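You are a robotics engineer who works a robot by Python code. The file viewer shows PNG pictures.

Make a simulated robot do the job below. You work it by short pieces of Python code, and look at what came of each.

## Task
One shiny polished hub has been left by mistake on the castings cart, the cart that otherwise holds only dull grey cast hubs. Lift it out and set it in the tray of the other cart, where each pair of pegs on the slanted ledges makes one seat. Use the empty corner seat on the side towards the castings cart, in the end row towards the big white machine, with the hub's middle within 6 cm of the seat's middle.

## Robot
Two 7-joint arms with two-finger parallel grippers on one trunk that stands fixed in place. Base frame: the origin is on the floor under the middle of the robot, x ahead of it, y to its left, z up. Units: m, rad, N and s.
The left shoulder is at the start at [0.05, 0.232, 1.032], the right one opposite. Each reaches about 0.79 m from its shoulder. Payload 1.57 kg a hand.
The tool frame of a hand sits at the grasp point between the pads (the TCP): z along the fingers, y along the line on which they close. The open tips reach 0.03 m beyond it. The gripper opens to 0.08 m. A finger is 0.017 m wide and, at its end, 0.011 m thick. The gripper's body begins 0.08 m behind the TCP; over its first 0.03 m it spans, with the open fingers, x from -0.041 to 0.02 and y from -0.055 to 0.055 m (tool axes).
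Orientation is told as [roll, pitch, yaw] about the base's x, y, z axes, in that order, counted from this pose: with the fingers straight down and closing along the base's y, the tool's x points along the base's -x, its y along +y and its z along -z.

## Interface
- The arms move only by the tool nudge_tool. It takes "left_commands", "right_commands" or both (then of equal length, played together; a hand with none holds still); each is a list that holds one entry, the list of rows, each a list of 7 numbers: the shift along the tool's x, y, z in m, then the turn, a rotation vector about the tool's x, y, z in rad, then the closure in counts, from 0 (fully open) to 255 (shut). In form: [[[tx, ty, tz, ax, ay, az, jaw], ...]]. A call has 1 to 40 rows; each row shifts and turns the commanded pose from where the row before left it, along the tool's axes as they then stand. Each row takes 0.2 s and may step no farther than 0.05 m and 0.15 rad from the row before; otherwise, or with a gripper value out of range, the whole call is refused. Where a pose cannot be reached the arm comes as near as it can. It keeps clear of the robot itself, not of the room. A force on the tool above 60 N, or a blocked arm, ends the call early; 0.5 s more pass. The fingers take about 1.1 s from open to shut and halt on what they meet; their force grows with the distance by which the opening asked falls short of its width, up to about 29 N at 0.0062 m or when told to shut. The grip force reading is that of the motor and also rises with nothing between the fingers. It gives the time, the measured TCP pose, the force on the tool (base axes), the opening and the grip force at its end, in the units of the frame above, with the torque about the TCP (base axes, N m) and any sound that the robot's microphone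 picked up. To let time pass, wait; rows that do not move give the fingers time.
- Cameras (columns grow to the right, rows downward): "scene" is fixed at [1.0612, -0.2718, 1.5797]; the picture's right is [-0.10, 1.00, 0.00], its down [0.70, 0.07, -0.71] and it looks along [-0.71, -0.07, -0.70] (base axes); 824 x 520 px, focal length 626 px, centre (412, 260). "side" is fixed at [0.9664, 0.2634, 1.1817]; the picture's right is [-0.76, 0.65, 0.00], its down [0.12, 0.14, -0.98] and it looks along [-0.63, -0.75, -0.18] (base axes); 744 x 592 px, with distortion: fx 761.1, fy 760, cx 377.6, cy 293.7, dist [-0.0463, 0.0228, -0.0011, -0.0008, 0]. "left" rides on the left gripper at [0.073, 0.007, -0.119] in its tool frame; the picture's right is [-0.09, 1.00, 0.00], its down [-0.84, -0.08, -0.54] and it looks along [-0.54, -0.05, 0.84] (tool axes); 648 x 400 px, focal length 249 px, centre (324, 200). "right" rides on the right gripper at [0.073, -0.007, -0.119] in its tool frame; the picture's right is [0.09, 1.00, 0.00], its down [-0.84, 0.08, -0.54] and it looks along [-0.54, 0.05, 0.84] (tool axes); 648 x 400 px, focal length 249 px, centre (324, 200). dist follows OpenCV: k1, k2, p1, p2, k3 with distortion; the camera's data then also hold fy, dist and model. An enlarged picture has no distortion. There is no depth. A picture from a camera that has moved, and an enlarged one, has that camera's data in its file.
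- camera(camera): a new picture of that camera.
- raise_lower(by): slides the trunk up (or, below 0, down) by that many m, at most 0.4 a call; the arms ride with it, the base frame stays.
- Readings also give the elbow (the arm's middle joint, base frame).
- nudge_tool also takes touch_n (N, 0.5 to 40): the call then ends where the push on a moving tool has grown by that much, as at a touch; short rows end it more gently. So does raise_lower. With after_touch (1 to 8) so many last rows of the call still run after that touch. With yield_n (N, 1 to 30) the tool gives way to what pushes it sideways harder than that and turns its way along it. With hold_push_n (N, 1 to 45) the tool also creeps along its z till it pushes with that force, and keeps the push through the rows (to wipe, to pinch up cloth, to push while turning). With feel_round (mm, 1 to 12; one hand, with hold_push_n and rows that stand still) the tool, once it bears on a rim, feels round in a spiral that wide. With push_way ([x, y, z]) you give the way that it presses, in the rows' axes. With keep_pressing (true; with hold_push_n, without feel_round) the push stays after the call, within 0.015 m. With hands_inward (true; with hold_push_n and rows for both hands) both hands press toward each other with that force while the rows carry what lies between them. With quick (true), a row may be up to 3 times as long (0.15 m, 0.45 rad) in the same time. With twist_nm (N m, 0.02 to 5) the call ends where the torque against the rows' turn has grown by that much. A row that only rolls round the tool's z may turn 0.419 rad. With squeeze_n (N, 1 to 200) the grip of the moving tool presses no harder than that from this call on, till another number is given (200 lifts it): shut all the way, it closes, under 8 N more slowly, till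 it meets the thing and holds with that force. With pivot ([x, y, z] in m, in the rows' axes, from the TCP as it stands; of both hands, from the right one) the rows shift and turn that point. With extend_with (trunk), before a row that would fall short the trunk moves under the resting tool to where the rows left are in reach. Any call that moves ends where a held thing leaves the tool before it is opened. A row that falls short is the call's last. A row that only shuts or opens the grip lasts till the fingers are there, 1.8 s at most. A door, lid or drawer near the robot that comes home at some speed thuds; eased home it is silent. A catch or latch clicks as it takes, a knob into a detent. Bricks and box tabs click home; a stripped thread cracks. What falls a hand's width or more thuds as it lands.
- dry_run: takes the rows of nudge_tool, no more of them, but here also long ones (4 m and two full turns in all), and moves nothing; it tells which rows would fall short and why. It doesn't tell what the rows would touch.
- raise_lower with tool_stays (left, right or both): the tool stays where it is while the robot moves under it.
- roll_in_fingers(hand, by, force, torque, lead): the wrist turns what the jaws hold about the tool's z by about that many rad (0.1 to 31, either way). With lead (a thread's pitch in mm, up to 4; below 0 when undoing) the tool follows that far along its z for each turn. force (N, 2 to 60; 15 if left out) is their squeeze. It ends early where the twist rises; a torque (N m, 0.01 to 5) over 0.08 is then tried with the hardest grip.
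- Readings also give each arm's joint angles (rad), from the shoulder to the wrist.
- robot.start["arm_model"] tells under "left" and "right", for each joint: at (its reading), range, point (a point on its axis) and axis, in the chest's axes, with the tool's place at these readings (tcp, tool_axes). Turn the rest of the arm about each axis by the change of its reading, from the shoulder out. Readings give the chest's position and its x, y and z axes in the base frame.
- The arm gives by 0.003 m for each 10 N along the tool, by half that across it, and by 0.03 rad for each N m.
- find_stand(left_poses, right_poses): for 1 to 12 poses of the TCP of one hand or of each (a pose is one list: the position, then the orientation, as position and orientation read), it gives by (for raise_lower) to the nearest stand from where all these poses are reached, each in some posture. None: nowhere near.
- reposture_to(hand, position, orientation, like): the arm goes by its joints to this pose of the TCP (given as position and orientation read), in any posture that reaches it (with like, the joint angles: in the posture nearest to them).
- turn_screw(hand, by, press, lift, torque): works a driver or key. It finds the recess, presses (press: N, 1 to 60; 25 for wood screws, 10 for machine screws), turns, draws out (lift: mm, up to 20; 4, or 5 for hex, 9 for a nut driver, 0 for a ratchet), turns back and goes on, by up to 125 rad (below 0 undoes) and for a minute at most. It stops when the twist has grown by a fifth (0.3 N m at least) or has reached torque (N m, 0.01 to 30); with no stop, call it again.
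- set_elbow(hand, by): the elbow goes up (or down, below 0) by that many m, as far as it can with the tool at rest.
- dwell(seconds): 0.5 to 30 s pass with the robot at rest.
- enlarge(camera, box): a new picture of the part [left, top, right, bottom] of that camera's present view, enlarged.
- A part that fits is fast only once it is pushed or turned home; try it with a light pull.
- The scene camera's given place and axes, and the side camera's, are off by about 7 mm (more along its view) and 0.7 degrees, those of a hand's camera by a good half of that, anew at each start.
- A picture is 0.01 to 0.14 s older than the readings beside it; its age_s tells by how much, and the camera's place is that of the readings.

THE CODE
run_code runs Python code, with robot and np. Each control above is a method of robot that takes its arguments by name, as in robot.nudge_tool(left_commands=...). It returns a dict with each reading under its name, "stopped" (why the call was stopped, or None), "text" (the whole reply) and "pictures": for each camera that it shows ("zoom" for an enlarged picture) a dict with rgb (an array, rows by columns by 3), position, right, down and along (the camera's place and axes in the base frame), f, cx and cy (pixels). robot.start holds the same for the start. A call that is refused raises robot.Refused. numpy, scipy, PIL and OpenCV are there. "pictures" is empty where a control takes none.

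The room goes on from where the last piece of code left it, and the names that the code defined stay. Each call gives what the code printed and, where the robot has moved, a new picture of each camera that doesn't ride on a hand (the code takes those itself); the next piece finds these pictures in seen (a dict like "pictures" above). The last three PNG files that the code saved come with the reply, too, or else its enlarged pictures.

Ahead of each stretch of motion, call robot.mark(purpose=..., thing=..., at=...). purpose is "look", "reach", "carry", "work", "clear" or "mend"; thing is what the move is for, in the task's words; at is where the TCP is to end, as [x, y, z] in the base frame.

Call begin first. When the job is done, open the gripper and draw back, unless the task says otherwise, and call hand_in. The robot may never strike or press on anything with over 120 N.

Request:
begin()

```text
The code runs in /workdir/runs/start0.
clock: 0.0
left_position: [0.4051, -0.0682, 1.1434]
left_orientation: [0.0, -0.001, 0.003]
left_force: [-0.2, -0.1, 0.0]
left_moment: [-0.01, -0.01, -0.01]
left_opening: 0.0799
left_grip_force: 0.0
left_joint angles: [2.318, -0.262, -1.604, 0.606, -0.934, 2.011, -2.14]
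left_elbow: [0.2581, 0.1379, 1.2195]
right_position: [0.2624, -0.3937, 1.1854]
right_orientation: [0.0, -0.001, 0.0]
right_force: [-0.1, -0.2, -0.9]
right_moment: [0.03, -0.01, 0.02]
right_opening: 0.0798
right_grip_force: 0.1
right_joint angles: [0.25, 2.456, 0.215, 1.497, -0.649, 2.011, -3.011]
right_elbow: [0.0124, -0.4152, 1.2584]
trunk travel left (down, up): [-0.2, 0.243]
chest position: [-0.0004, 0.0012, 1.0315]
chest axes: [[1.0, 0.0004, 0.0], [-0.0004, 1.0, 0.0], [0.0, 0.0, 1.0]]
at 0 s; pictures: scene, side
```

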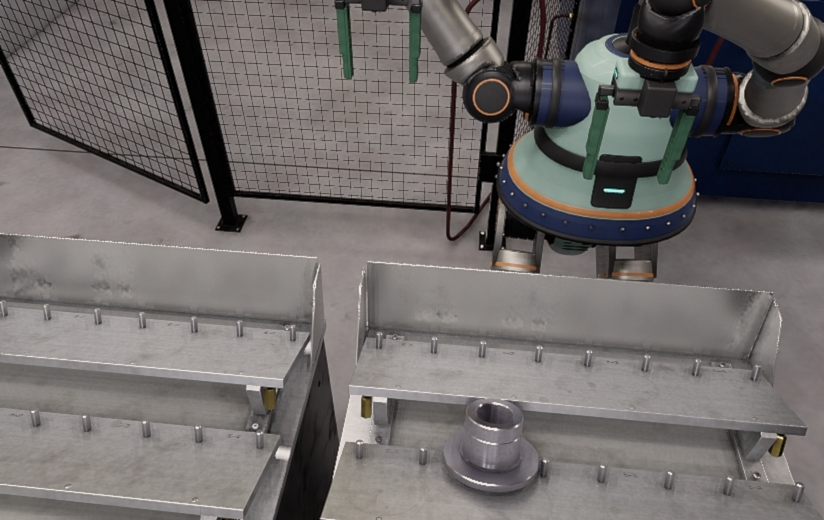

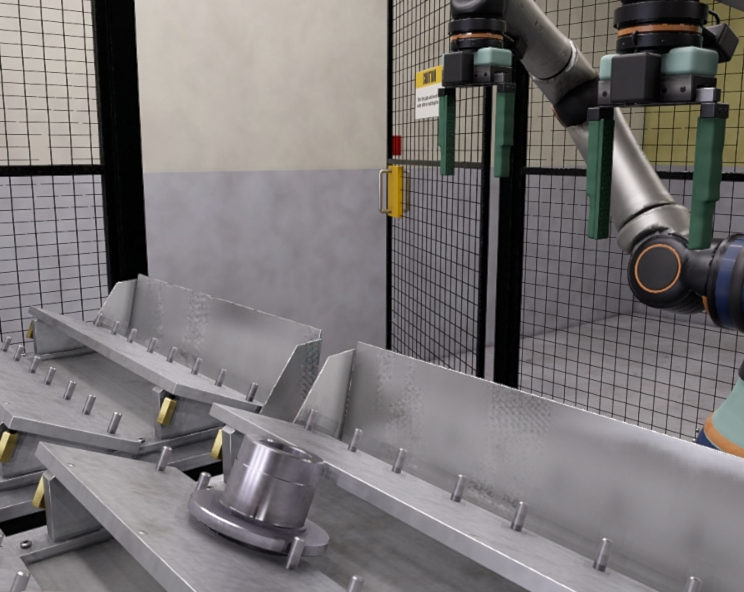

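```python
from PIL import Image
import json
print(robot.start.keys())
print(robot.start['arm_model'])
P={}
for c in ['left','right','scene','side']:
    r=robot.camera(camera=c)
    p=r['pictures'][c]; P[c]=p
    print(c,{k:v for k,v in p.items() if k!='rgb'})
for c in ['left','right']:
    Image.fromarray(P[c]['rgb']).resize((1296,800),Image.LANCZOS).save(c+'.png')
```

```text
dict_keys(['stopped', 'text', 'clock', 'left_position', 'left_orientation', 'left_force', 'left_moment', 'left_opening', 'left_grip_force', 'left_joint angles', 'left_elbow', 'right_position', 'right_orientation', 'right_force', 'right_moment', 'right_opening', 'right_grip_force', 'right_joint angles', 'right_elbow', 'trunk travel left (down, up)', 'chest position', 'chest axes', 'pictures', 'arm_model'])
{'left': {'at': [2.3178, -0.26232, -1.60378, 0.60493, -0.9341, 2.00992, -2.13908], 'range': [[-1.15192, 2.96706], [-0.40143, 2.56563], [-2.56563, 2.56563], [0.03491, 2.51327], [-2.86234, 2.86234], [-2.00713, 2.00713], [-3.00197, 3.00197]], 'point': [[0.05, 0.1677, 0.0], [0.05, 0.2321, 0.0], [0.1126, 0.2092, 0.058], [0.2553, 0.1364, 0.1892], [0.3106, 0.0798, 0.2388], [0.4051, -0.0679, 0.3214], [0.4051, -0.068, 0.2664]], 'axis': [[0.0, -1.0, 0.0], [-0.6794, 0.0, 0.7337], [-0.7086, 0.2594, -0.6562], [0.6853, 0.0318, -0.7275], [-0.4875, 0.7623, -0.4258], [0.8425, 0.5387, 0.0], [-0.0004, 0.0006, 1.0]], 'slides': [False, False, False, False, False, False, False], 'tcp': [0.4052, -0.0681, 0.1114], 'tool_axes': [[-1.0, -0.0006, -0.0004], [-0.0006, 1.0, -0.0006], [0.0004, -0.0006, -1.0]]}, 'right': {'at': [0.24958, 2.4555, 0.21537, 1.49819, -0.64979, 2.00992, -3.00999], 'range': [[-1.15192, 2.96706], [-0.40143, 2.56563], [-2.56563, 2.56563], [0.03491, 2.51327], [-2.86234, 2.86234], [-2.00713, 2.00713], [-3.00197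, 3.00197]], 'point': [[0.05, -0.1677, 0.0], [0.05, -0.2321, 0.0], [0.0331, -0.2881, 0.0662], [0.012, -0.4154, 0.2282], [0.0886, -0.4174, 0.2815], [0.2624, -0.3943, 0.3641], [0.2625, -0.3944, 0.3091]], 'axis': [[0.0, -1.0, 0.0], [-0.969, 0.0, -0.247], [-0.1911, -0.6335, 0.7497], [-0.36, 0.7558, 0.5469], [0.8969, 0.119, 0.426], [-0.1312, 0.9914, -0.0006], [0.001, -0.0005, -1.0]], 'slides': [False, False, False, False, False, False, False], 'tcp': [0.2627, -0.3944, 0.1541], 'tool_axes': [[-1.0, 0.0, -0.001], [0.0, 1.0, -0.0005], [0.001, -0.0005, -1.0]]}}
left {'position': array([ 0.331 , -0.059 ,  1.2615]), 'right': array([ 0.0918,  0.9957, -0.0014]), 'down': array([ 0.8367, -0.0764,  0.5424]), 'along': array([ 0.54  , -0.0509, -0.8401]), 'f': 248.8, 'cx': 324.0, 'cy': 200.0, 'age_s': 0.041}
right {'position': array([ 0.1899, -0.4021,  1.3073]), 'right': array([-0.0932,  0.9956,  0.    ]), 'down': array([0.8368, 0.0784, 0.5418]), 'along': array([ 0.5394,  0.0506, -0.8406]), 'f': 248.8, 'cx': 324.0, 'cy': 200.0, 'age_s': 0.032}
scene {'position': array([ 1.0612, -0.2718,  1.5797]), 'right': array([-0.0964,  0.9953,  0.    ]), 'down': array([ 0.6987,  0.0676, -0.7122]), 'along': array([-0.7089, -0.0686, -0.7019]), 'f': 626.2, 'cx': 412.0, 'cy': 260.0, 'age_s': 0.076}
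side {'position': array([0.9664, 0.2634, 1.1817]), 'right': array([-0.7642,  0.645 ,  0.    ]), 'down': array([ 0.1185,  0.1405, -0.983 ]), 'along': array([-0.634 , -0.7512, -0.1838]), 'f': 761.1, 'cx': 377.6, 'cy': 293.7, 'fy': 760.0, 'dist': array([-0.0463,  0.0228, -0.0011, -0.0008,  0.    ]), 'model': 'radial', 'age_s': 0.088}
at 0 s; pictures: left.png, right.png
```

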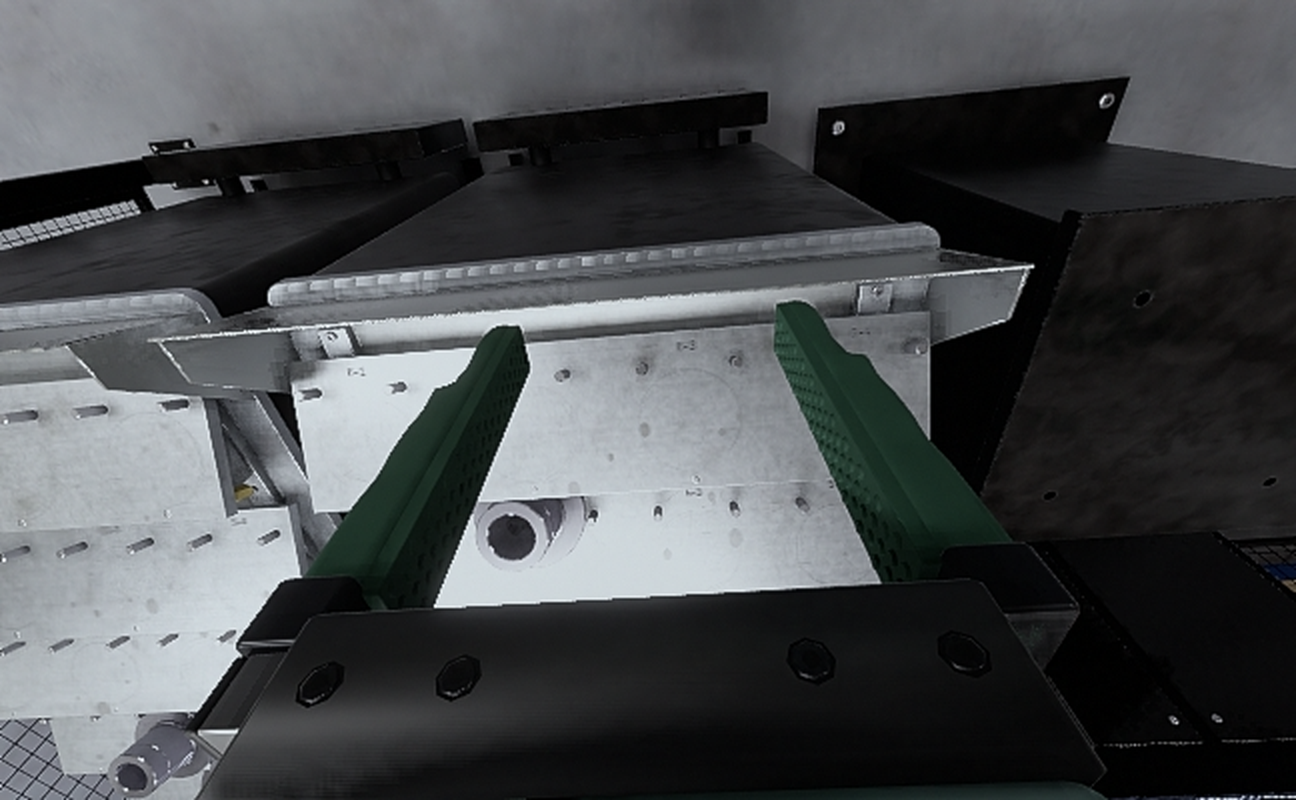

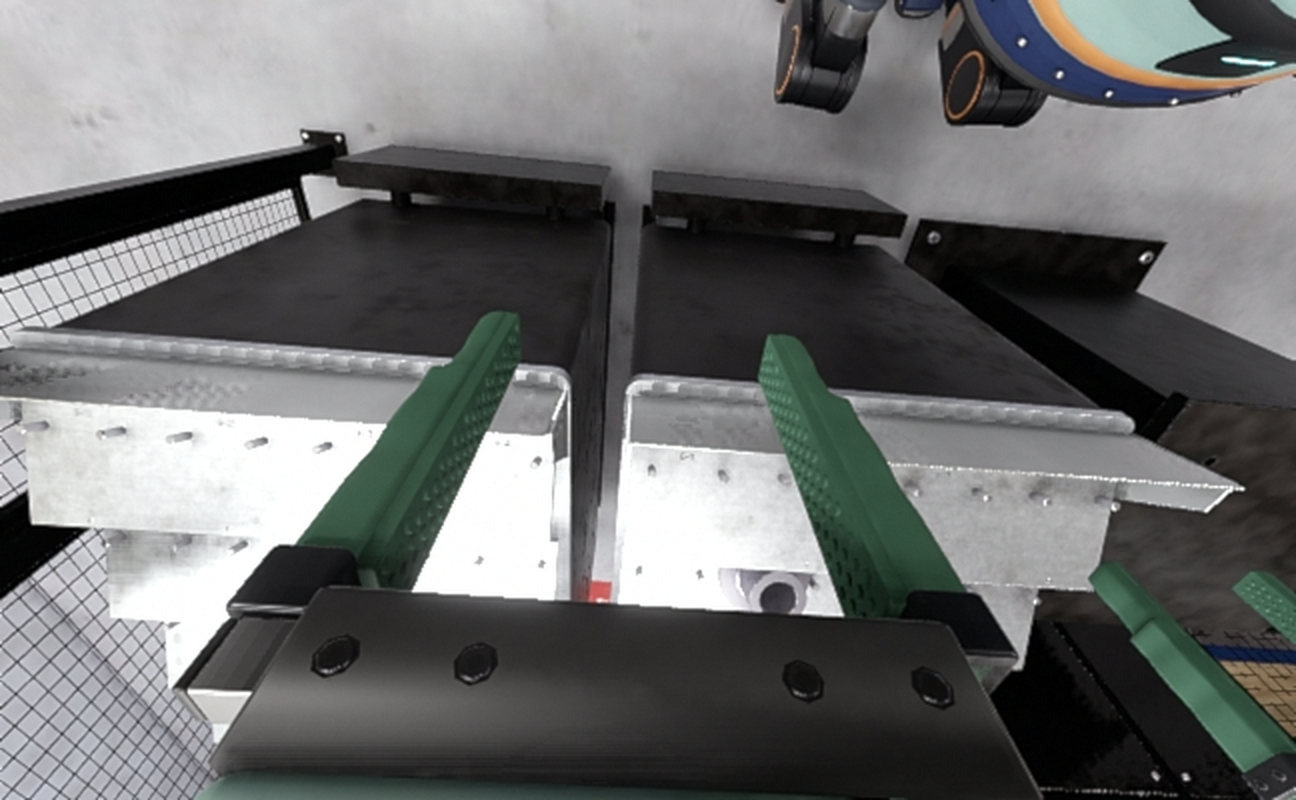

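```python
def zoom(c,box,name):
    r=robot.enlarge(camera=c,box=box)
    p=r['pictures']['zoom']
    Image.fromarray(p['rgb']).save(name+'.png')
    print(name,p['rgb'].shape,{k:v for k,v in p.items() if k!='rgb'})
    return p
z1=zoom('scene',[420,380,570,510],'z1')
z2=zoom('side',[160,410,350,590],'z2')
z3=zoom('left',[0,300,160,400],'z3')
```

```text
z1 (520, 824, 3) {'position': array([ 1.0612, -0.2718,  1.5797]), 'right': array([-0.0964,  0.9953,  0.    ]), 'down': array([ 0.6987,  0.0676, -0.7122]), 'along': array([-0.7089, -0.0686, -0.7019]), 'f': 2504.7, 'cx': 80.0, 'cy': -480.0, 'age_s': 0.076}
z2 (590, 744, 3) {'position': array([0.9664, 0.2634, 1.1817]), 'right': array([-0.7642,  0.645 ,  0.    ]), 'down': array([ 0.1185,  0.1405, -0.983 ]), 'along': array([-0.634 , -0.7512, -0.1838]), 'f': 2449.7, 'cx': 770.0, 'cy': -375.5, 'age_s': 0.088}
z3 (400, 648, 3) {'position': array([ 0.331 , -0.059 ,  1.2615]), 'right': array([ 0.0918,  0.9957, -0.0014]), 'down': array([ 0.8367, -0.0764,  0.5424]), 'along': array([ 0.54  , -0.0509, -0.8401]), 'f': 995.4, 'cx': 1296.0, 'cy': -400.0, 'age_s': 0.041}
at 0 s; pictures: z1.png, z2.png, z3.png
```

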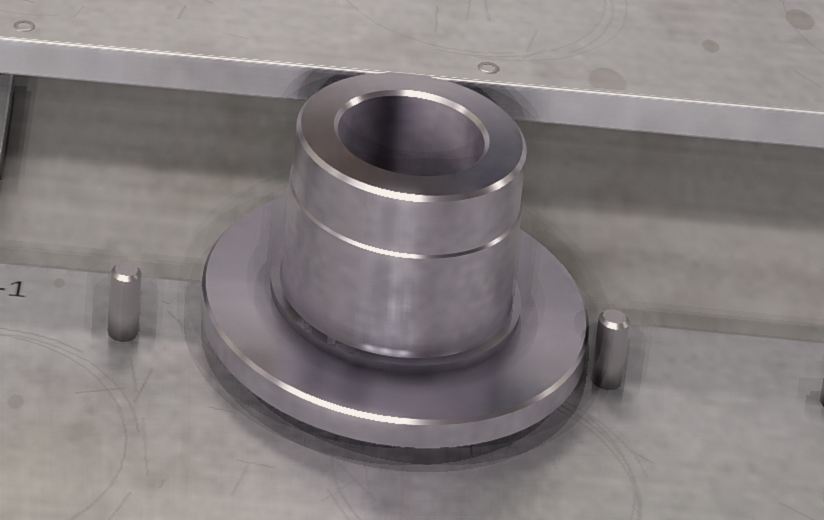

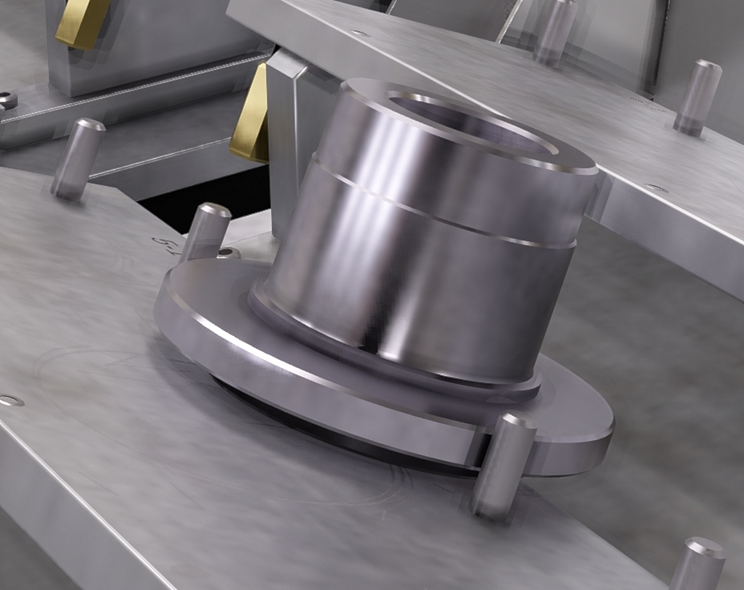

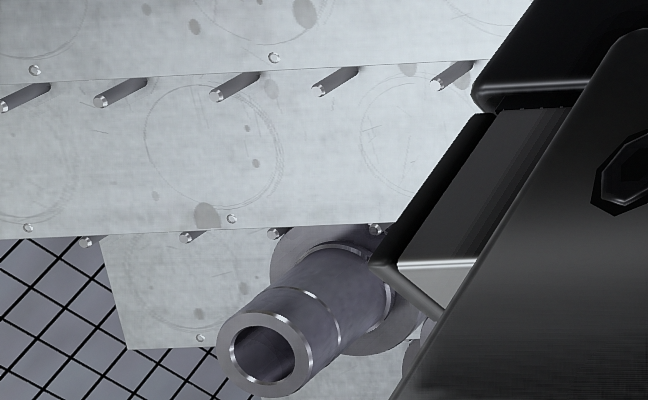

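```python
z1=zoom('scene',[500,0,824,260],'z1')
z2=zoom('side',[500,0,744,400],'z2')
z3=zoom('left',[480,240,648,400],'z3')
```

```text
z1 (520, 824, 3) {'position': array([ 1.0612, -0.2718,  1.5797]), 'right': array([-0.0964,  0.9953,  0.    ]), 'down': array([ 0.6987,  0.0676, -0.7122]), 'along': array([-0.7089, -0.0686, -0.7019]), 'f': 1252.3, 'cx': 0.0, 'cy': 520.0, 'age_s': 0.076}
z2 (590, 744, 3) {'position': array([0.9664, 0.2634, 1.1817]), 'right': array([-0.7642,  0.645 ,  0.    ]), 'down': array([ 0.1185,  0.1405, -0.983 ]), 'along': array([-0.634 , -0.7512, -0.1838]), 'f': 1106.1, 'cx': 180.4, 'cy': 433.2, 'age_s': 0.088}
z3 (400, 648, 3) {'position': array([ 0.331 , -0.059 ,  1.2615]), 'right': array([ 0.0918,  0.9957, -0.0014]), 'down': array([ 0.8367, -0.0764,  0.5424]), 'along': array([ 0.54  , -0.0509, -0.8401]), 'f': 622.1, 'cx': -162.0, 'cy': -100.0, 'age_s': 0.041}
at 0 s; pictures: z1.png, z2.png, z3.png
```

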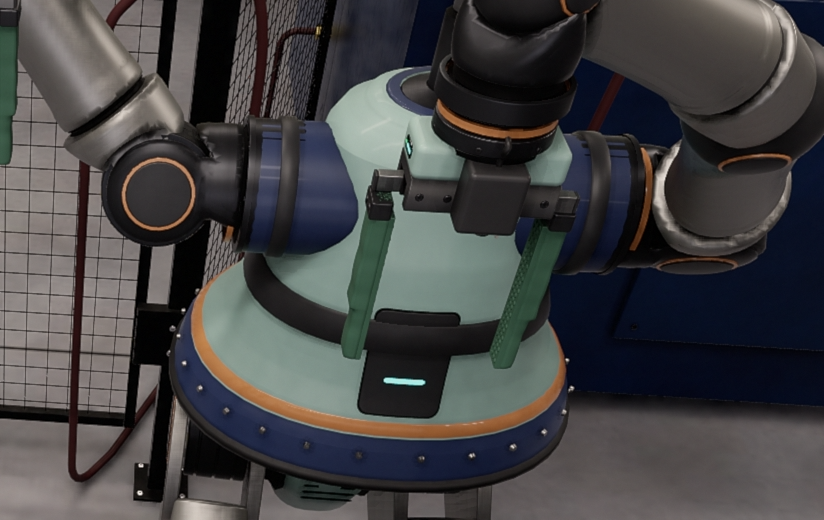

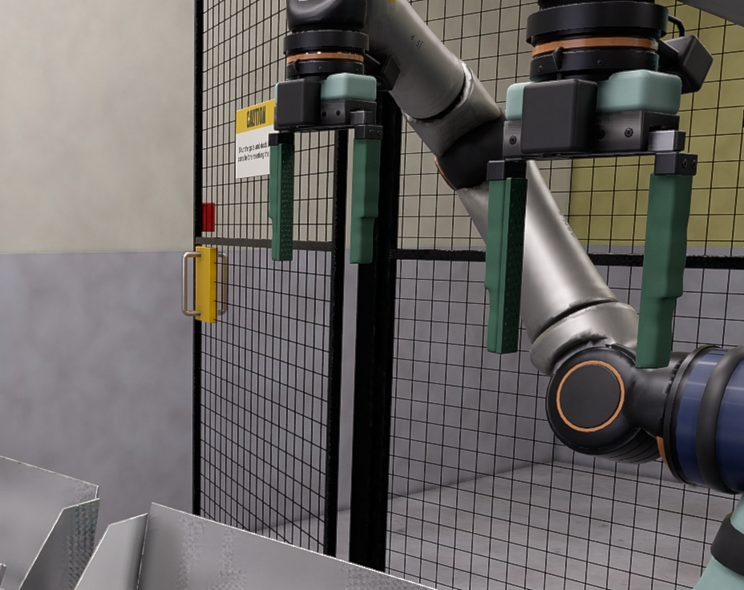

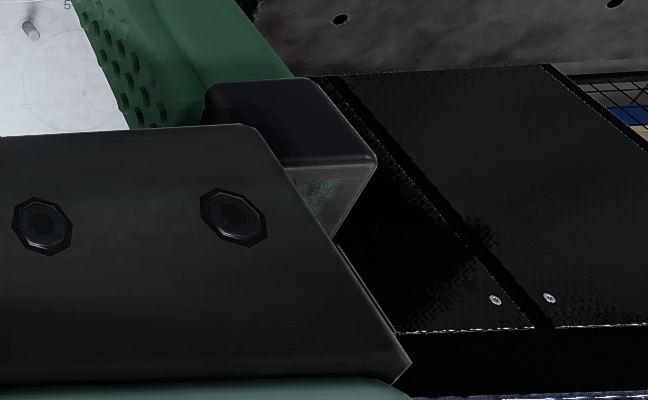

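```python
Z={}
Z['a']=zoom('scene',[130,250,400,420],'z1')
Z['b']=zoom('side',[130,310,380,510],'z2')
Z['c']=zoom('right',[200,170,440,318],'z3')
```

```text
z1 (520, 824, 3) {'position': array([ 1.0612, -0.2718,  1.5797]), 'right': array([-0.0964,  0.9953,  0.    ]), 'down': array([ 0.6987,  0.0676, -0.7122]), 'along': array([-0.7089, -0.0686, -0.7019]), 'f': 1911.0, 'cx': 860.6, 'cy': 31.1, 'age_s': 0.076}
z2 (590, 744, 3) {'position': array([0.9664, 0.2634, 1.1817]), 'right': array([-0.7642,  0.645 ,  0.    ]), 'down': array([ 0.1185,  0.1405, -0.983 ]), 'along': array([-0.634 , -0.7512, -0.1838]), 'f': 2221.0, 'cx': 732.4, 'cy': -47.6, 'age_s': 0.088}
z3 (400, 648, 3) {'position': array([ 0.1899, -0.4021,  1.3073]), 'right': array([-0.0932,  0.9956,  0.    ]), 'down': array([0.8368, 0.0784, 0.5418]), 'along': array([ 0.5394,  0.0506, -0.8406]), 'f': 671.9, 'cx': 334.8, 'cy': 81.2, 'age_s': 0.032}
at 0 s; pictures: z1.png, z2.png, z3.png
```

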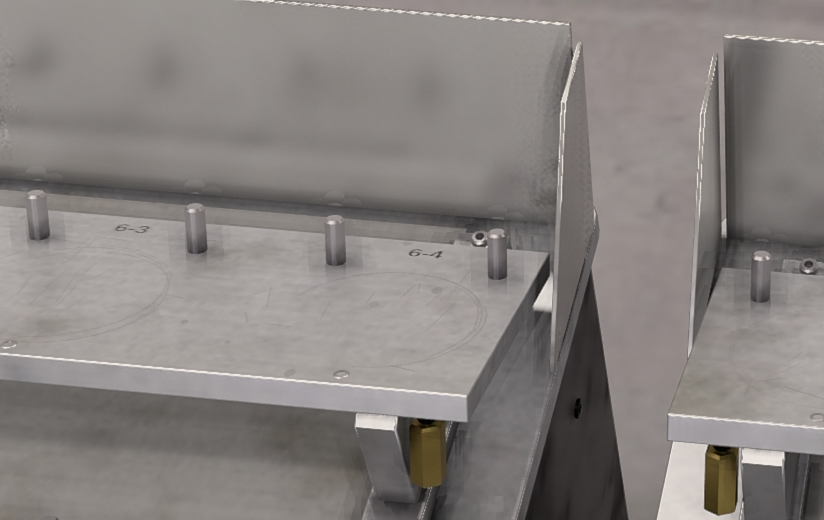

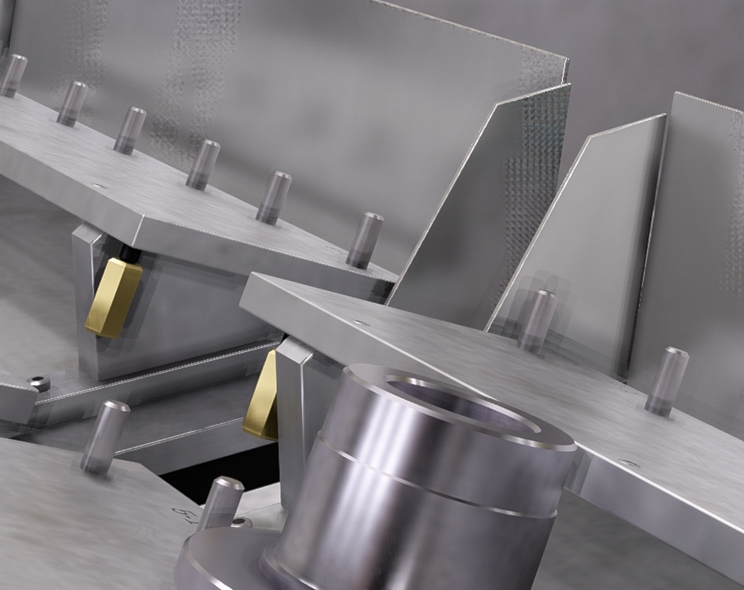

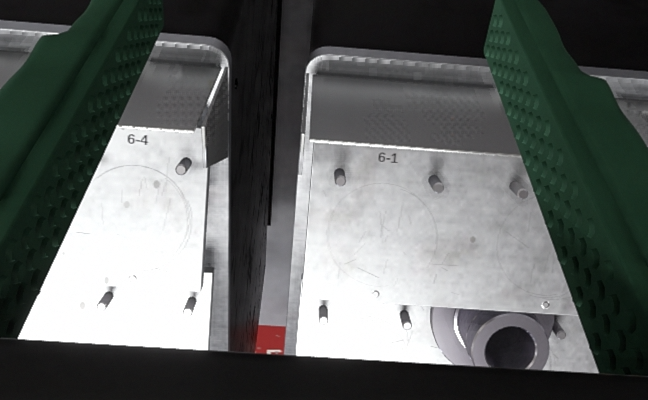

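```python
Z['d']=zoom('left',[140,160,340,290],'z1')
Z['e']=zoom('left',[0,160,200,290],'z2')
Z['f']=zoom('scene',[330,320,630,510],'z3')
```

```text
z1 (400, 648, 3) {'position': array([ 0.331 , -0.059 ,  1.2615]), 'right': array([ 0.0918,  0.9957, -0.0014]), 'down': array([ 0.8367, -0.0764,  0.5424]), 'along': array([ 0.54  , -0.0509, -0.8401]), 'f': 765.7, 'cx': 582.5, 'cy': 123.1, 'age_s': 0.041}
z2 (400, 648, 3) {'position': array([ 0.331 , -0.059 ,  1.2615]), 'right': array([ 0.0918,  0.9957, -0.0014]), 'down': array([ 0.8367, -0.0764,  0.5424]), 'along': array([ 0.54  , -0.0509, -0.8401]), 'f': 765.7, 'cx': 996.9, 'cy': 123.1, 'age_s': 0.041}
z3 (520, 824, 3) {'position': array([ 1.0612, -0.2718,  1.5797]), 'right': array([-0.0964,  0.9953,  0.    ]), 'down': array([ 0.6987,  0.0676, -0.7122]), 'along': array([-0.7089, -0.0686, -0.7019]), 'f': 1713.7, 'cx': 225.9, 'cy': -164.2, 'age_s': 0.076}
at 0 s; pictures: z1.png, z2.png, z3.png
```

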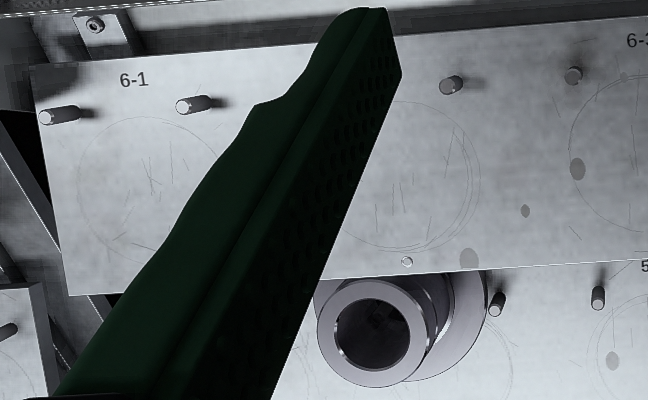

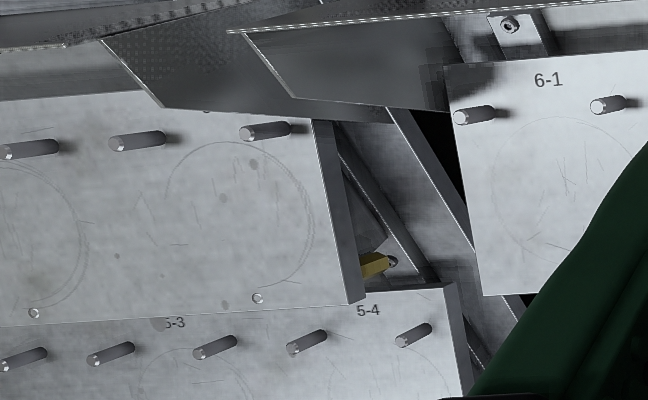

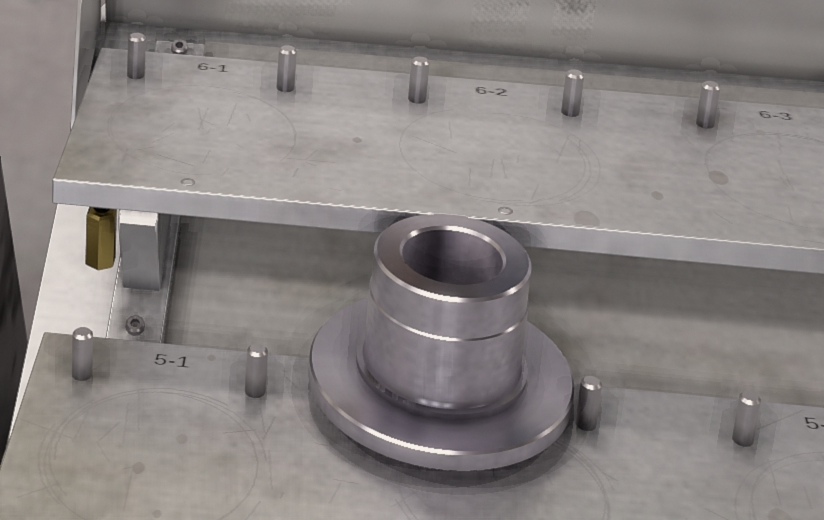

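```python
from scipy.optimize import least_squares
from scipy.spatial.transform import Rotation as Rot
np.set_printoptions(precision=4,suppress=True,linewidth=150)
CAM={c:(np.array(P[c]['position']),np.array([P[c]['right'],P[c]['down'],P[c]['along']])) for c in P}
OBS=[]
def add(cam,z,d):
    for k,(u,v) in d.items():
        OBS.append((cam,k,(u-z['cx'])/z['f'],(v-z['cy'])/z['f'],z['f']))
add('scene',Z['a'],dict(C8=(497,233),C7=(335,219),C6=(195,207),C5=(37,194),A1=(762,256),RL=(466,396),FL=(668,415),RW=(571,24),FW=(725,36),RS=(580,44),RK=(563,102),FS=(717,55),FK=(701,113)))
add('side',Z['b'],dict(C8=(373,216),C7=(282,175),C6=(211,143),C5=(137,110),A1=(545,293),A2=(677,352),B1=(117,406),B2=(228,483),RL=(143,217),FL=(252,273),RW=(568,59),FW=(675,92),RS=(570,84),RK=(496,103),FS=(665,115),FK=(588,137)))
add('right',Z['c'],dict(C8=(181,168),A1=(340,180),A2=(438,186),A3=(523,193),D7=(103,304),D8=(189,308),B1=(323,318),B2=(407,324),B4=(562,334)))
add('left',Z['d'],dict(A1=(45,117),A2=(182,106),A4=(447,86),A5=(572,76),B4=(495,310),B5=(598,304),FL=(69,295),H=(371,333)))
add('left',Z['e'],dict(C8=(246,134),C7=(115,143),C6=(4,152),RL=(347,304),D8=(401,341),D7=(292,348),RS=(100,39),RK=(163,106),FS=(243,33),FK=(294,97),FW=(227,31)))
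add('scene',Z['f'],dict(A2=(288,50),A3=(421,62),A4=(574,75),A5=(710,87),B1=(82,333),B2=(257,351),B4=(591,382),B5=(749,399),H=(452,256)))
zs=dict(f=2449.7,cx=770.0,cy=-375.5)
add('side',zs,dict(H=(472,124),B4=(518,419),B5=(705,546)))
add('scene',dict(f=626.2,cx=412,cy=260),dict(D8=(260,433),D7=(198,428)))
def tri(obs,CAM):
    A=np.zeros((3,3));b=np.zeros(3)
    for c,k,x,y,f in obs:
        o,R=CAM[c]; d=R.T@np.array([x,y,1]); d/=np.linalg.norm(d)
        M=np.eye(3)-np.outer(d,d);A+=M;b+=M@o
    return np.linalg.solve(A,b)
def ba(OBS,CAM,fixed={}):
    names=sorted({o[1] for o in OBS if sum(1 for q in OBS if q[1]==o[1])>1 and o[1] not in fixed})
    cams=list(CAM)
    X0=np.array([tri([o for o in OBS if o[1]==n],CAM) for n in names])
    def unpack(x):
        C={}
        for i,c in enumerate(cams):
            o,R=CAM[c]
            C[c]=(o+x[6*i:6*i+3],R@Rot.from_rotvec(x[6*i+3:6*i+6]).as_matrix().T)
        X=dict(zip(names,x[6*len(cams):].reshape(-1,3))); X.update(fixed)
        return C,X
    def res(x):
        C,X=unpack(x); r=[]
        for c,k,u,v,f in OBS:
            if k not in X: continue
            o,R=C[c]; q=R@(X[k]-o)
            s=1.5/f
            r+=[(q[0]/q[2]-u)/s,(q[1]/q[2]-v)/s]
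        for i,c in enumerate(cams):
            sp,sr=(0.005,0.008) if c in('scene','side') else (0.003,0.005)
            r+=list(x[6*i:6*i+3]/sp)+list(x[6*i+3:6*i+6]/sr)
        return np.array(r)
    s=least_squares(res,np.r_[np.zeros(6*len(cams)),X0.ravel()],loss='soft_l1')
    C,X=unpack(s.x)
    for i,c in enumerate(cams): print(c,s.x[6*i:6*i+6])
    r=res(s.x);print('rms',np.sqrt(np.mean(r**2)),'max',np.abs(r).max())
    return C,X,dict(zip(names,X0))
C,X,X0=ba(OBS,CAM)
for k in X: print(k,X[k],X0[k])
```

```text
left [ 0.0033 -0.0014 -0.0016  0.0003  0.0005  0.0004]
right [-0.0028  0.0011 -0.0006 -0.0024  0.0014 -0.0037]
scene [0.0013 0.0017 0.0055 0.0047 0.0062 0.0061]
side [-0.0018 -0.001   0.002   0.0016  0.0002  0.0051]
rms 0.3835529547835792 max 1.2493296962396532
A1 [ 0.5264 -0.3667  0.915 ] [ 0.5279 -0.3666  0.9132]
A2 [ 0.526  -0.2911  0.9147] [ 0.5279 -0.291   0.9125]
A3 [ 0.527  -0.2248  0.9152] [ 0.5336 -0.2244  0.912 ]
A4 [ 0.5266 -0.1496  0.9145] [ 0.5299 -0.1512  0.9049]
A5 [ 0.5268 -0.084   0.9144] [ 0.5302 -0.0844  0.9039]
B1 [ 0.6902 -0.3673  0.9145] [ 0.6929 -0.3664  0.9141]
B2 [ 0.691  -0.2913  0.9151] [ 0.694  -0.2906  0.9143]
B4 [ 0.6912 -0.1497  0.9155] [ 0.6938 -0.1491  0.9137]
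B5 [ 0.6915 -0.0841  0.9158] [ 0.6938 -0.0846  0.9114]
C5 [ 0.5259 -0.7032  0.9149] [ 0.5251 -0.7025  0.9123]
C6 [ 0.5254 -0.6283  0.9145] [ 0.5241 -0.6294  0.9121]
C7 [ 0.5254 -0.5628  0.9145] [ 0.5243 -0.564   0.9117]
C8 [ 0.5259 -0.4874  0.9147] [ 0.5269 -0.4872  0.9137]
D7 [ 0.6911 -0.5635  0.9137] [ 0.6939 -0.5638  0.913 ]
D8 [ 0.6904 -0.4875  0.9138] [ 0.6935 -0.4881  0.9127]
FK [ 0.4839 -0.3981  0.9591] [ 0.4833 -0.3993  0.9555]
FL [ 0.631  -0.3885  0.9397] [ 0.6314 -0.39    0.9368]
FS [ 0.4491 -0.3962  0.9625] [ 0.4484 -0.3971  0.9588]
FW [ 0.4452 -0.3933  0.9712] [ 0.4444 -0.3941  0.9674]
H [ 0.6613 -0.2125  0.9558] [ 0.663  -0.2136  0.9522]
RK [ 0.4833 -0.4612  0.9592] [ 0.4823 -0.4624  0.956 ]
RL [ 0.6308 -0.4715  0.9395] [ 0.6308 -0.4729  0.937 ]
RS [ 0.4472 -0.4611  0.9617] [ 0.4462 -0.462   0.9582]
RW [ 0.4452 -0.4647  0.9713] [ 0.4458 -0.4635  0.9677]
at 0 s; pictures: none, as the robot has not moved
```

```python
def zoom2(c,box,name,scale=1):
    r=robot.enlarge(camera=c,box=box)
    p=r['pictures']['zoom']
    im=Image.fromarray(p['rgb'])
    if scale!=1: im=im.resize((im.width*scale,im.height*scale),Image.LANCZOS)
    im.save(name+'.png')
    print(name,p['rgb'].shape,p['f'],p['cx'],p['cy'])
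    return p
Z['hs']=zoom2('scene',[420,385,570,505],'z1',2)
Z['hd']=zoom2('side',[170,420,345,580],'z2',2)
Z['hl']=zoom2('left',[220,235,320,295],'z3',2)
```

```text
z1 (520, 824, 3) 2713.4 52.3 -541.7
z2 (590, 744, 3) 2756.3 810.4 -459.2
z3 (400, 648, 3) 1612.5 673.9 -221.2
at 0 s; pictures: z1.png, z2.png, z3.png
```

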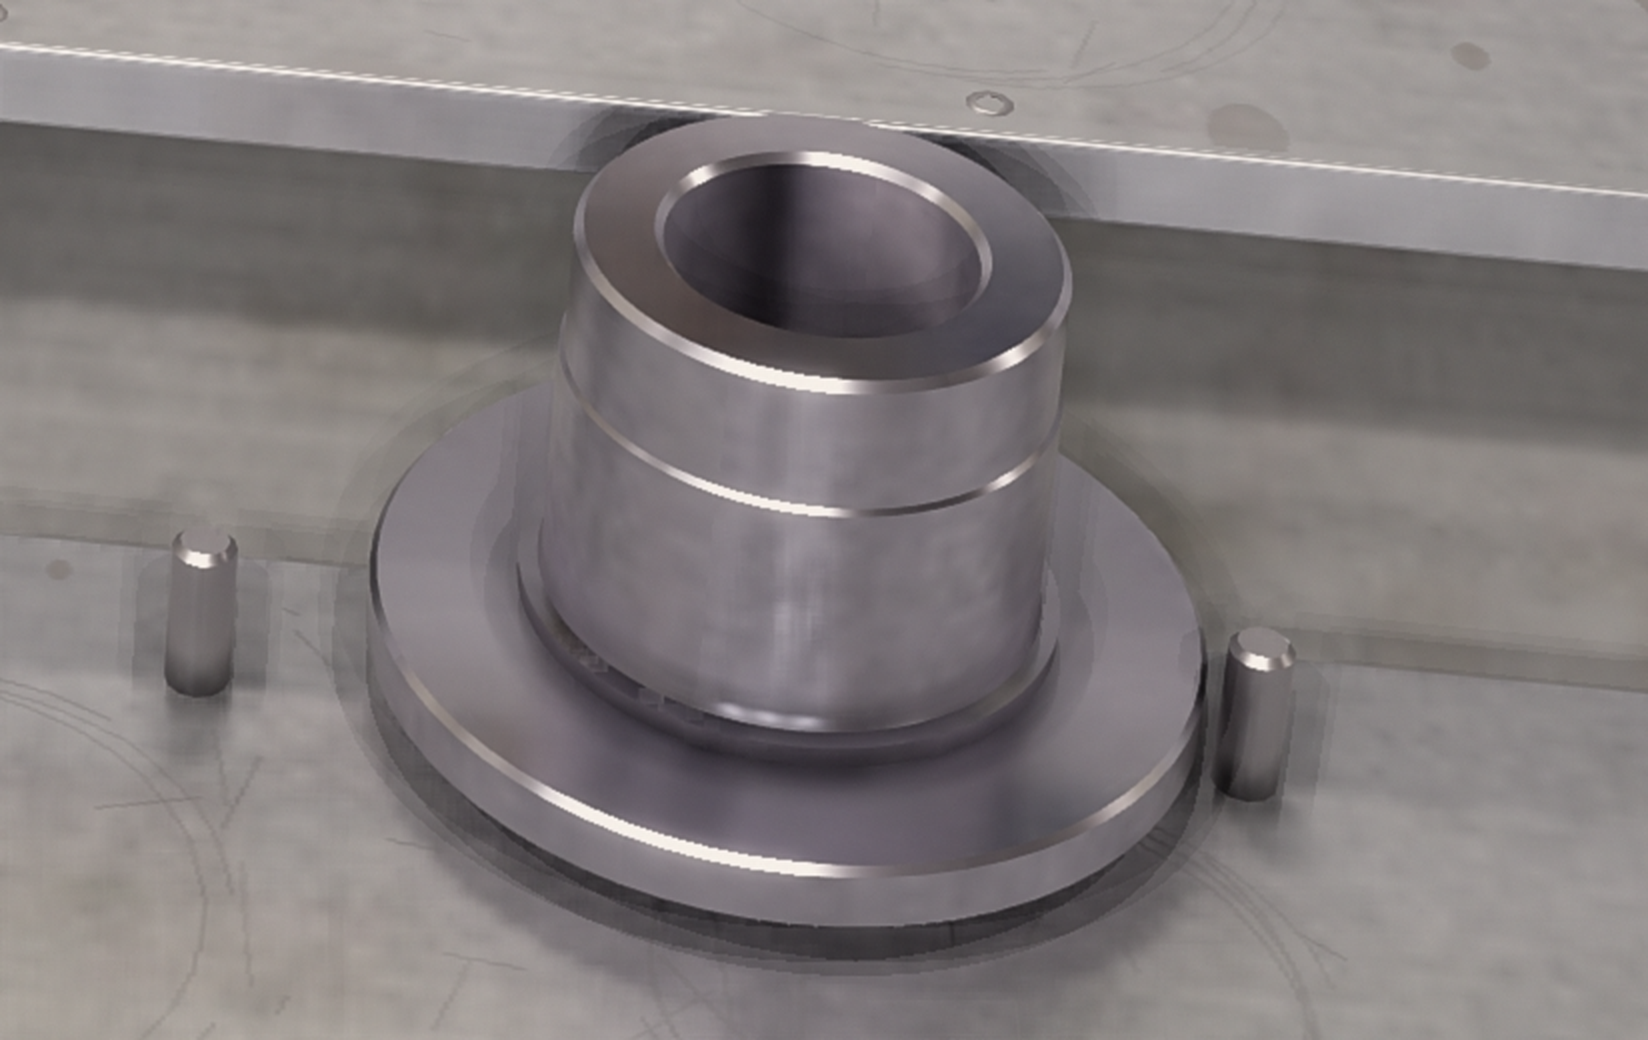

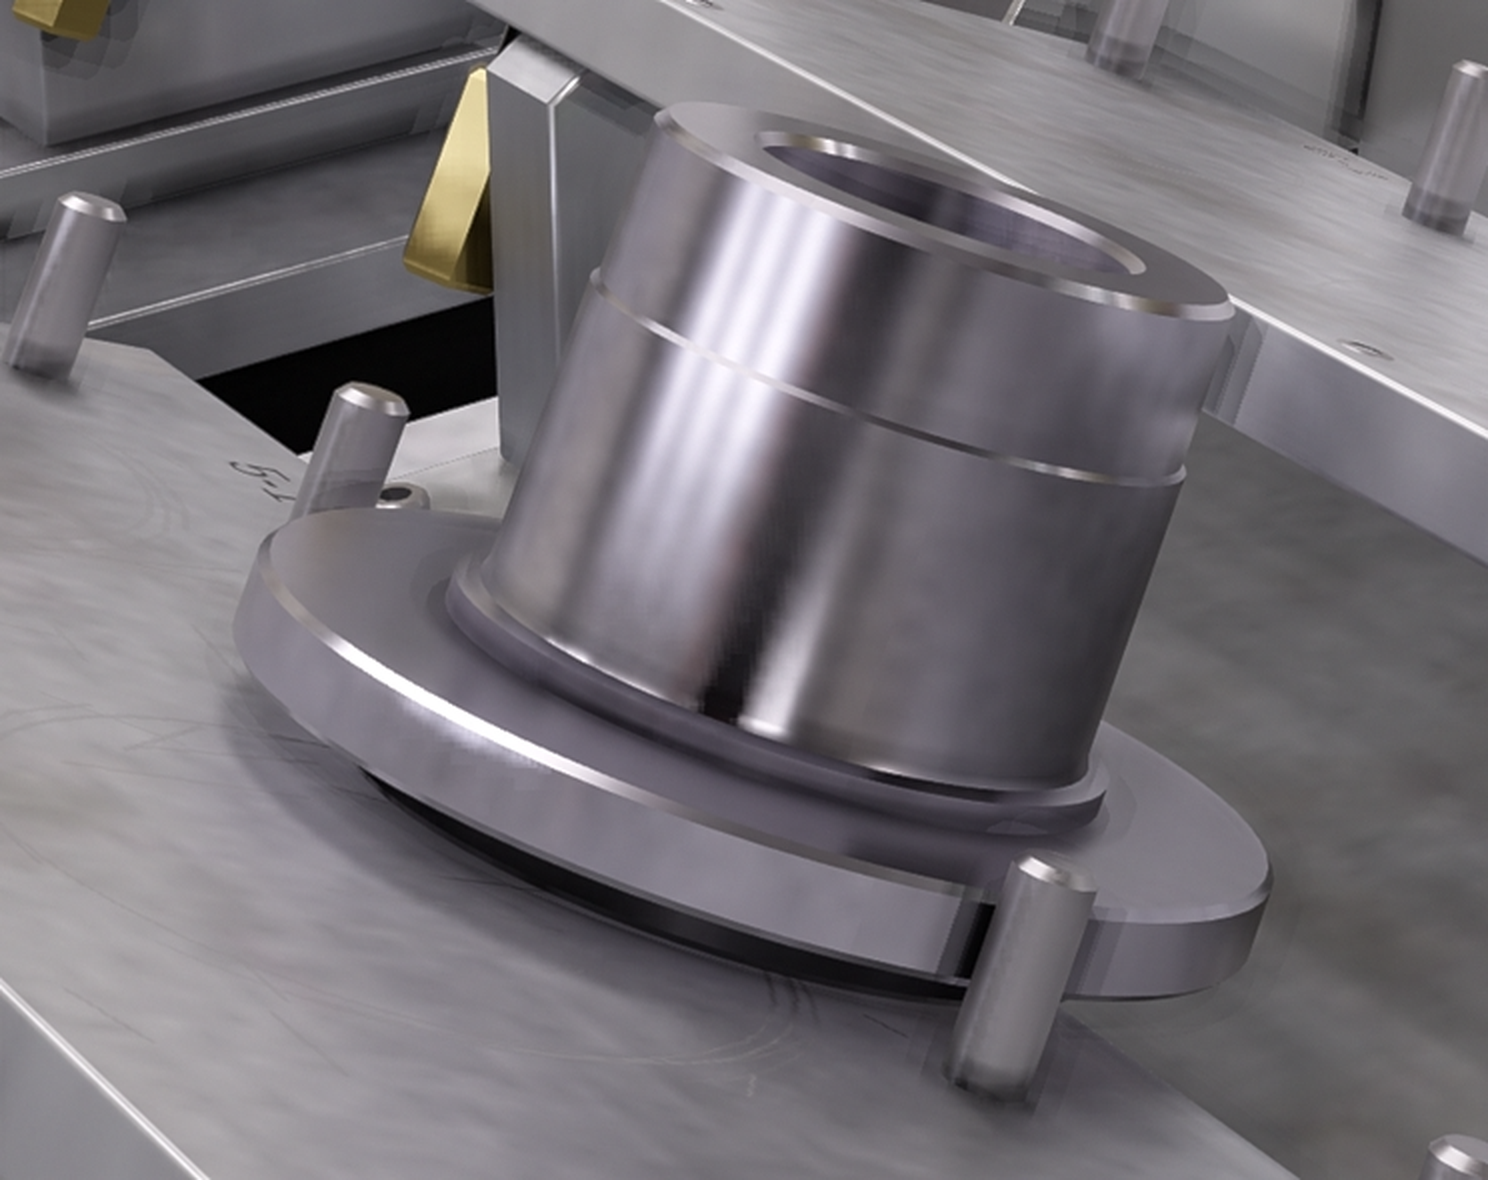

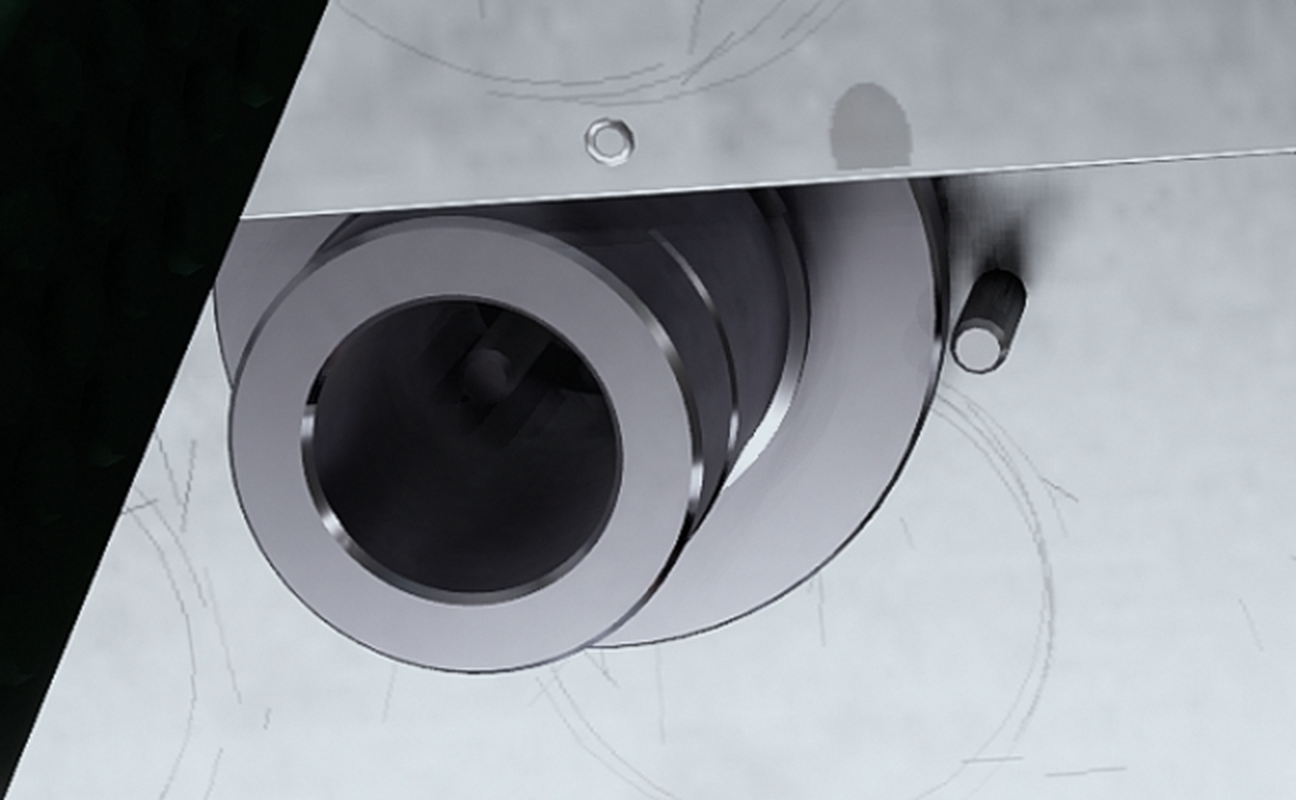

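```python
def ray(cam,z,u,v,s=1,CC=None):
    o,R=(CC or C)[cam]
    u=(u+0.5)/s-0.5 if s!=1 else u; v=(v+0.5)/s-0.5 if s!=1 else v
    d=R.T@np.array([(u-z['cx'])/z['f'],(v-z['cy'])/z['f'],1]); return o,d/np.linalg.norm(d)
def proj(cam,z,Xs,s=1,CC=None):
    o,R=(CC or C)[cam]; q=(np.atleast_2d(Xs)-o)@R.T
    return np.c_[(q[:,0]/q[:,2]*z['f']+z['cx'])*s,(q[:,1]/q[:,2]*z['f']+z['cy'])*s]
E={ 'top':[('scene','hs',[(584,222),(610,290),(700,347),(830,380),(950,371),(1030,338),(1062,280),(1020,195),(900,130),(780,115),(660,132),(600,180)]),
           ('side','hd',[(668,112),(700,101),(800,112),(1000,180),(1150,245),(1228,298),(1180,305),(1100,290),(900,228),(750,168)])],
    'topw':[('scene','hs',[(574,225),(600,295),(680,352),(800,389),(900,393),(1000,373),(1060,325),(1072,280)]),
            ('left','hl',[(229,430),(290,280),(460,214),(620,285),(703,450),(640,610),(480,673),(300,600)]),
            ('side','hd',[(655,122),(750,180),(900,241),(1100,305),(1200,320)])],
    'bore':[('scene','hs',[(655,225),(700,168),(810,151),(920,180),(992,262),(950,322),(850,338),(740,316),(680,275)]),
            ('left','hl',[(302,440),(460,294),(623,450),(470,605)]),('side','hd',[(755,138),(1146,268)])],
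    'ft':[('scene','hs',[(378,560),(400,660),(480,750),(620,825),(820,866),(1000,848),(1130,790),(1198,690),(1180,590),(1100,485),(480,420),(410,480)]),
          ('side','hd',[(272,550),(300,610),(400,678),(560,760),(760,835),(950,882),(1150,908),(1250,895),(1268,860),(1200,780),(1110,722),(350,508),(450,512)])],
    'fb':[('scene','hs',[(368,660),(400,740),(500,830),(650,895),(850,926),(1000,910),(1130,845),(1195,760)]),
          ('side','hd',[(234,630),(270,700),(370,775),(550,865),(750,935),(940,975),(1150,997),(1240,965)])],
    'step':[('scene','hs',[(590,410),(700,485),(850,517),(1000,490)]),('side','hd',[(592,280),(700,357),(900,437),(1100,484),(1184,478)])]}
keys=list(E)
th=np.linspace(0,2*np.pi,1441)
def frame(a,b):
    n=np.array([-np.sin(a),np.sin(b),np.cos(a)]);n/=np.linalg.norm(n)
    e1=np.cross([0,1,0],n);e1/=np.linalg.norm(e1);e2=np.cross(n,e1);return n,e1,e2
def hubres(x):
    c=x[:3];n,e1,e2=frame(x[3],x[4]);r=[]
    for i,k in enumerate(keys):
        rad=x[5+2*i];h=x[6+2*i] if i else 0
        pts=c+n*h+rad*(np.outer(np.cos(th),e1)+np.outer(np.sin(th),e2))
        for cam,zn,uv in E[k]:
            q=proj(cam,Z[zn],pts,2)
            for p in uv: r.append(np.min(np.linalg.norm(q-p,axis=1)))
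    return np.r_[r,x[6]*1000]
x0=np.r_[X['H'],0.35,0,0.031,0,0.032,-0.001,0.021,0,0.056,-0.055,0.057,-0.065,0.033,-0.02]
s=least_squares(hubres,x0,loss='soft_l1',f_scale=3,x_scale=0.001,diff_step=None)
xh=s.x;print(xh[:3],np.degrees(xh[3:5]),np.sqrt(np.mean(s.fun**2)))
for i,k in enumerate(keys):print(k,xh[5+2*i:7+2*i])
# peg bases
for k,ob in dict(B1=[('scene',Z['f'],82,373,1),('side',Z['hd'],42,362,2)],B4=[('scene',Z['hs'],1247,778,2),('side',Z['hd'],992,1078,2),('left',Z['hl'],1000,296,2)],C8=[('scene',Z['a'],497,274,1),('side',Z['b'],357,263,1),('left',Z['e'],283,128,1)]).items():
    A=np.zeros((3,3));b=np.zeros(3)
    for c,z,u,v,sc in ob:
        o,d=ray(c,z,u,v,sc);M=np.eye(3)-np.outer(d,d);A+=M;b+=M@o
    p=np.linalg.solve(A,b);print(k,p,X[k]-p,np.linalg.norm(X[k]-p))
```

```text
[ 0.6616 -0.2121  0.9566] [24.9566  0.1283] 2.9210664015814447
top [ 0.0316 -0.    ]
topw [ 0.0328 -0.0011]
bore [0.0222 0.0004]
ft [ 0.0554 -0.0552]
fb [ 0.0561 -0.0642]
step [ 0.0331 -0.0192]
B1 [ 0.6986 -0.3668  0.896 ] [-0.0084 -0.0005  0.0185] 0.020289613215840958
B4 [ 0.6996 -0.1492  0.8968] [-0.0084 -0.0005  0.0186] 0.020433111086519466
C8 [ 0.5344 -0.4872  0.8963] [-0.0084 -0.0002  0.0184] 0.02025334097423071
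at 0 s; pictures: none, as the robot has not moved
```

```python
from scipy.spatial.transform import Slerp
a=np.radians(24.8)
n=np.array([-np.sin(a),0,np.cos(a)]);u=np.array([np.cos(a),0,np.sin(a)]);ey=np.array([0,1.,0])
R0=np.diag([-1.,1,-1])
def Rof(rpy): return Rot.from_euler('xyz',rpy).as_matrix()@R0
Rg=Rof([0,-a,0])
print(Rg)
def rows_from(p,R,poses):
    rows=[]
    for q,S,j in poses:
        rows.append([*map(float,R.T@(q-p)),*map(float,Rot.from_matrix(R.T@S).as_rotvec()),j]);p,R=q,S
    return rows
T=xh[:3].copy()
G=T-0.014*n
pre=G+0.10*n
Cb=np.array([0.5341,-0.5251,0.8962])
seatG=Cb+0.0466*u+(0.0704-0.014)*n
way=[pre,G,G+0.027*n+0.004*u,G+0.034*n+0.034*u,G+0.10*n+0.036*u,seatG+0.08*n+0.01*u,seatG,seatG+0.12*n]
print(np.array(way))
st=robot.start
p0=np.array(st['right_position']);Rs=Rof(st['right_orientation'])
r=robot.dry_run(right_commands=[rows_from(p0,Rs,[(w,Rg,0) for w in way])])
print(r['text'])
print(robot.find_stand(right_poses=[[*map(float,w),0,float(-a),0] for w in way])['text'])
```

```text
[[-0.9078  0.      0.4195]
 [ 0.      1.      0.    ]
 [-0.4195  0.     -0.9078]]
[[ 0.6255 -0.2121  1.0346]
 [ 0.6675 -0.2121  0.9438]
 [ 0.6598 -0.2121  0.97  ]
 [ 0.6841 -0.2121  0.989 ]
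 [ 0.6582 -0.2121  1.0497]
 [ 0.5283 -0.5251  1.0438]
 [ 0.5527 -0.5251  0.9669]
 [ 0.5024 -0.5251  1.0759]]
right hand would fall short: row 1, 2, 3, 4, 5, 6, 7, 8 (row 1: joint 2 at its end (1 is at the shoulder); short by 0.049 m and 0.052 rad; another posture of the arm reaches the last pose; with extend_with the robot looks for a place from which the rows are in reach)
by: 0.2
at 0 s; pictures: scene, side
```

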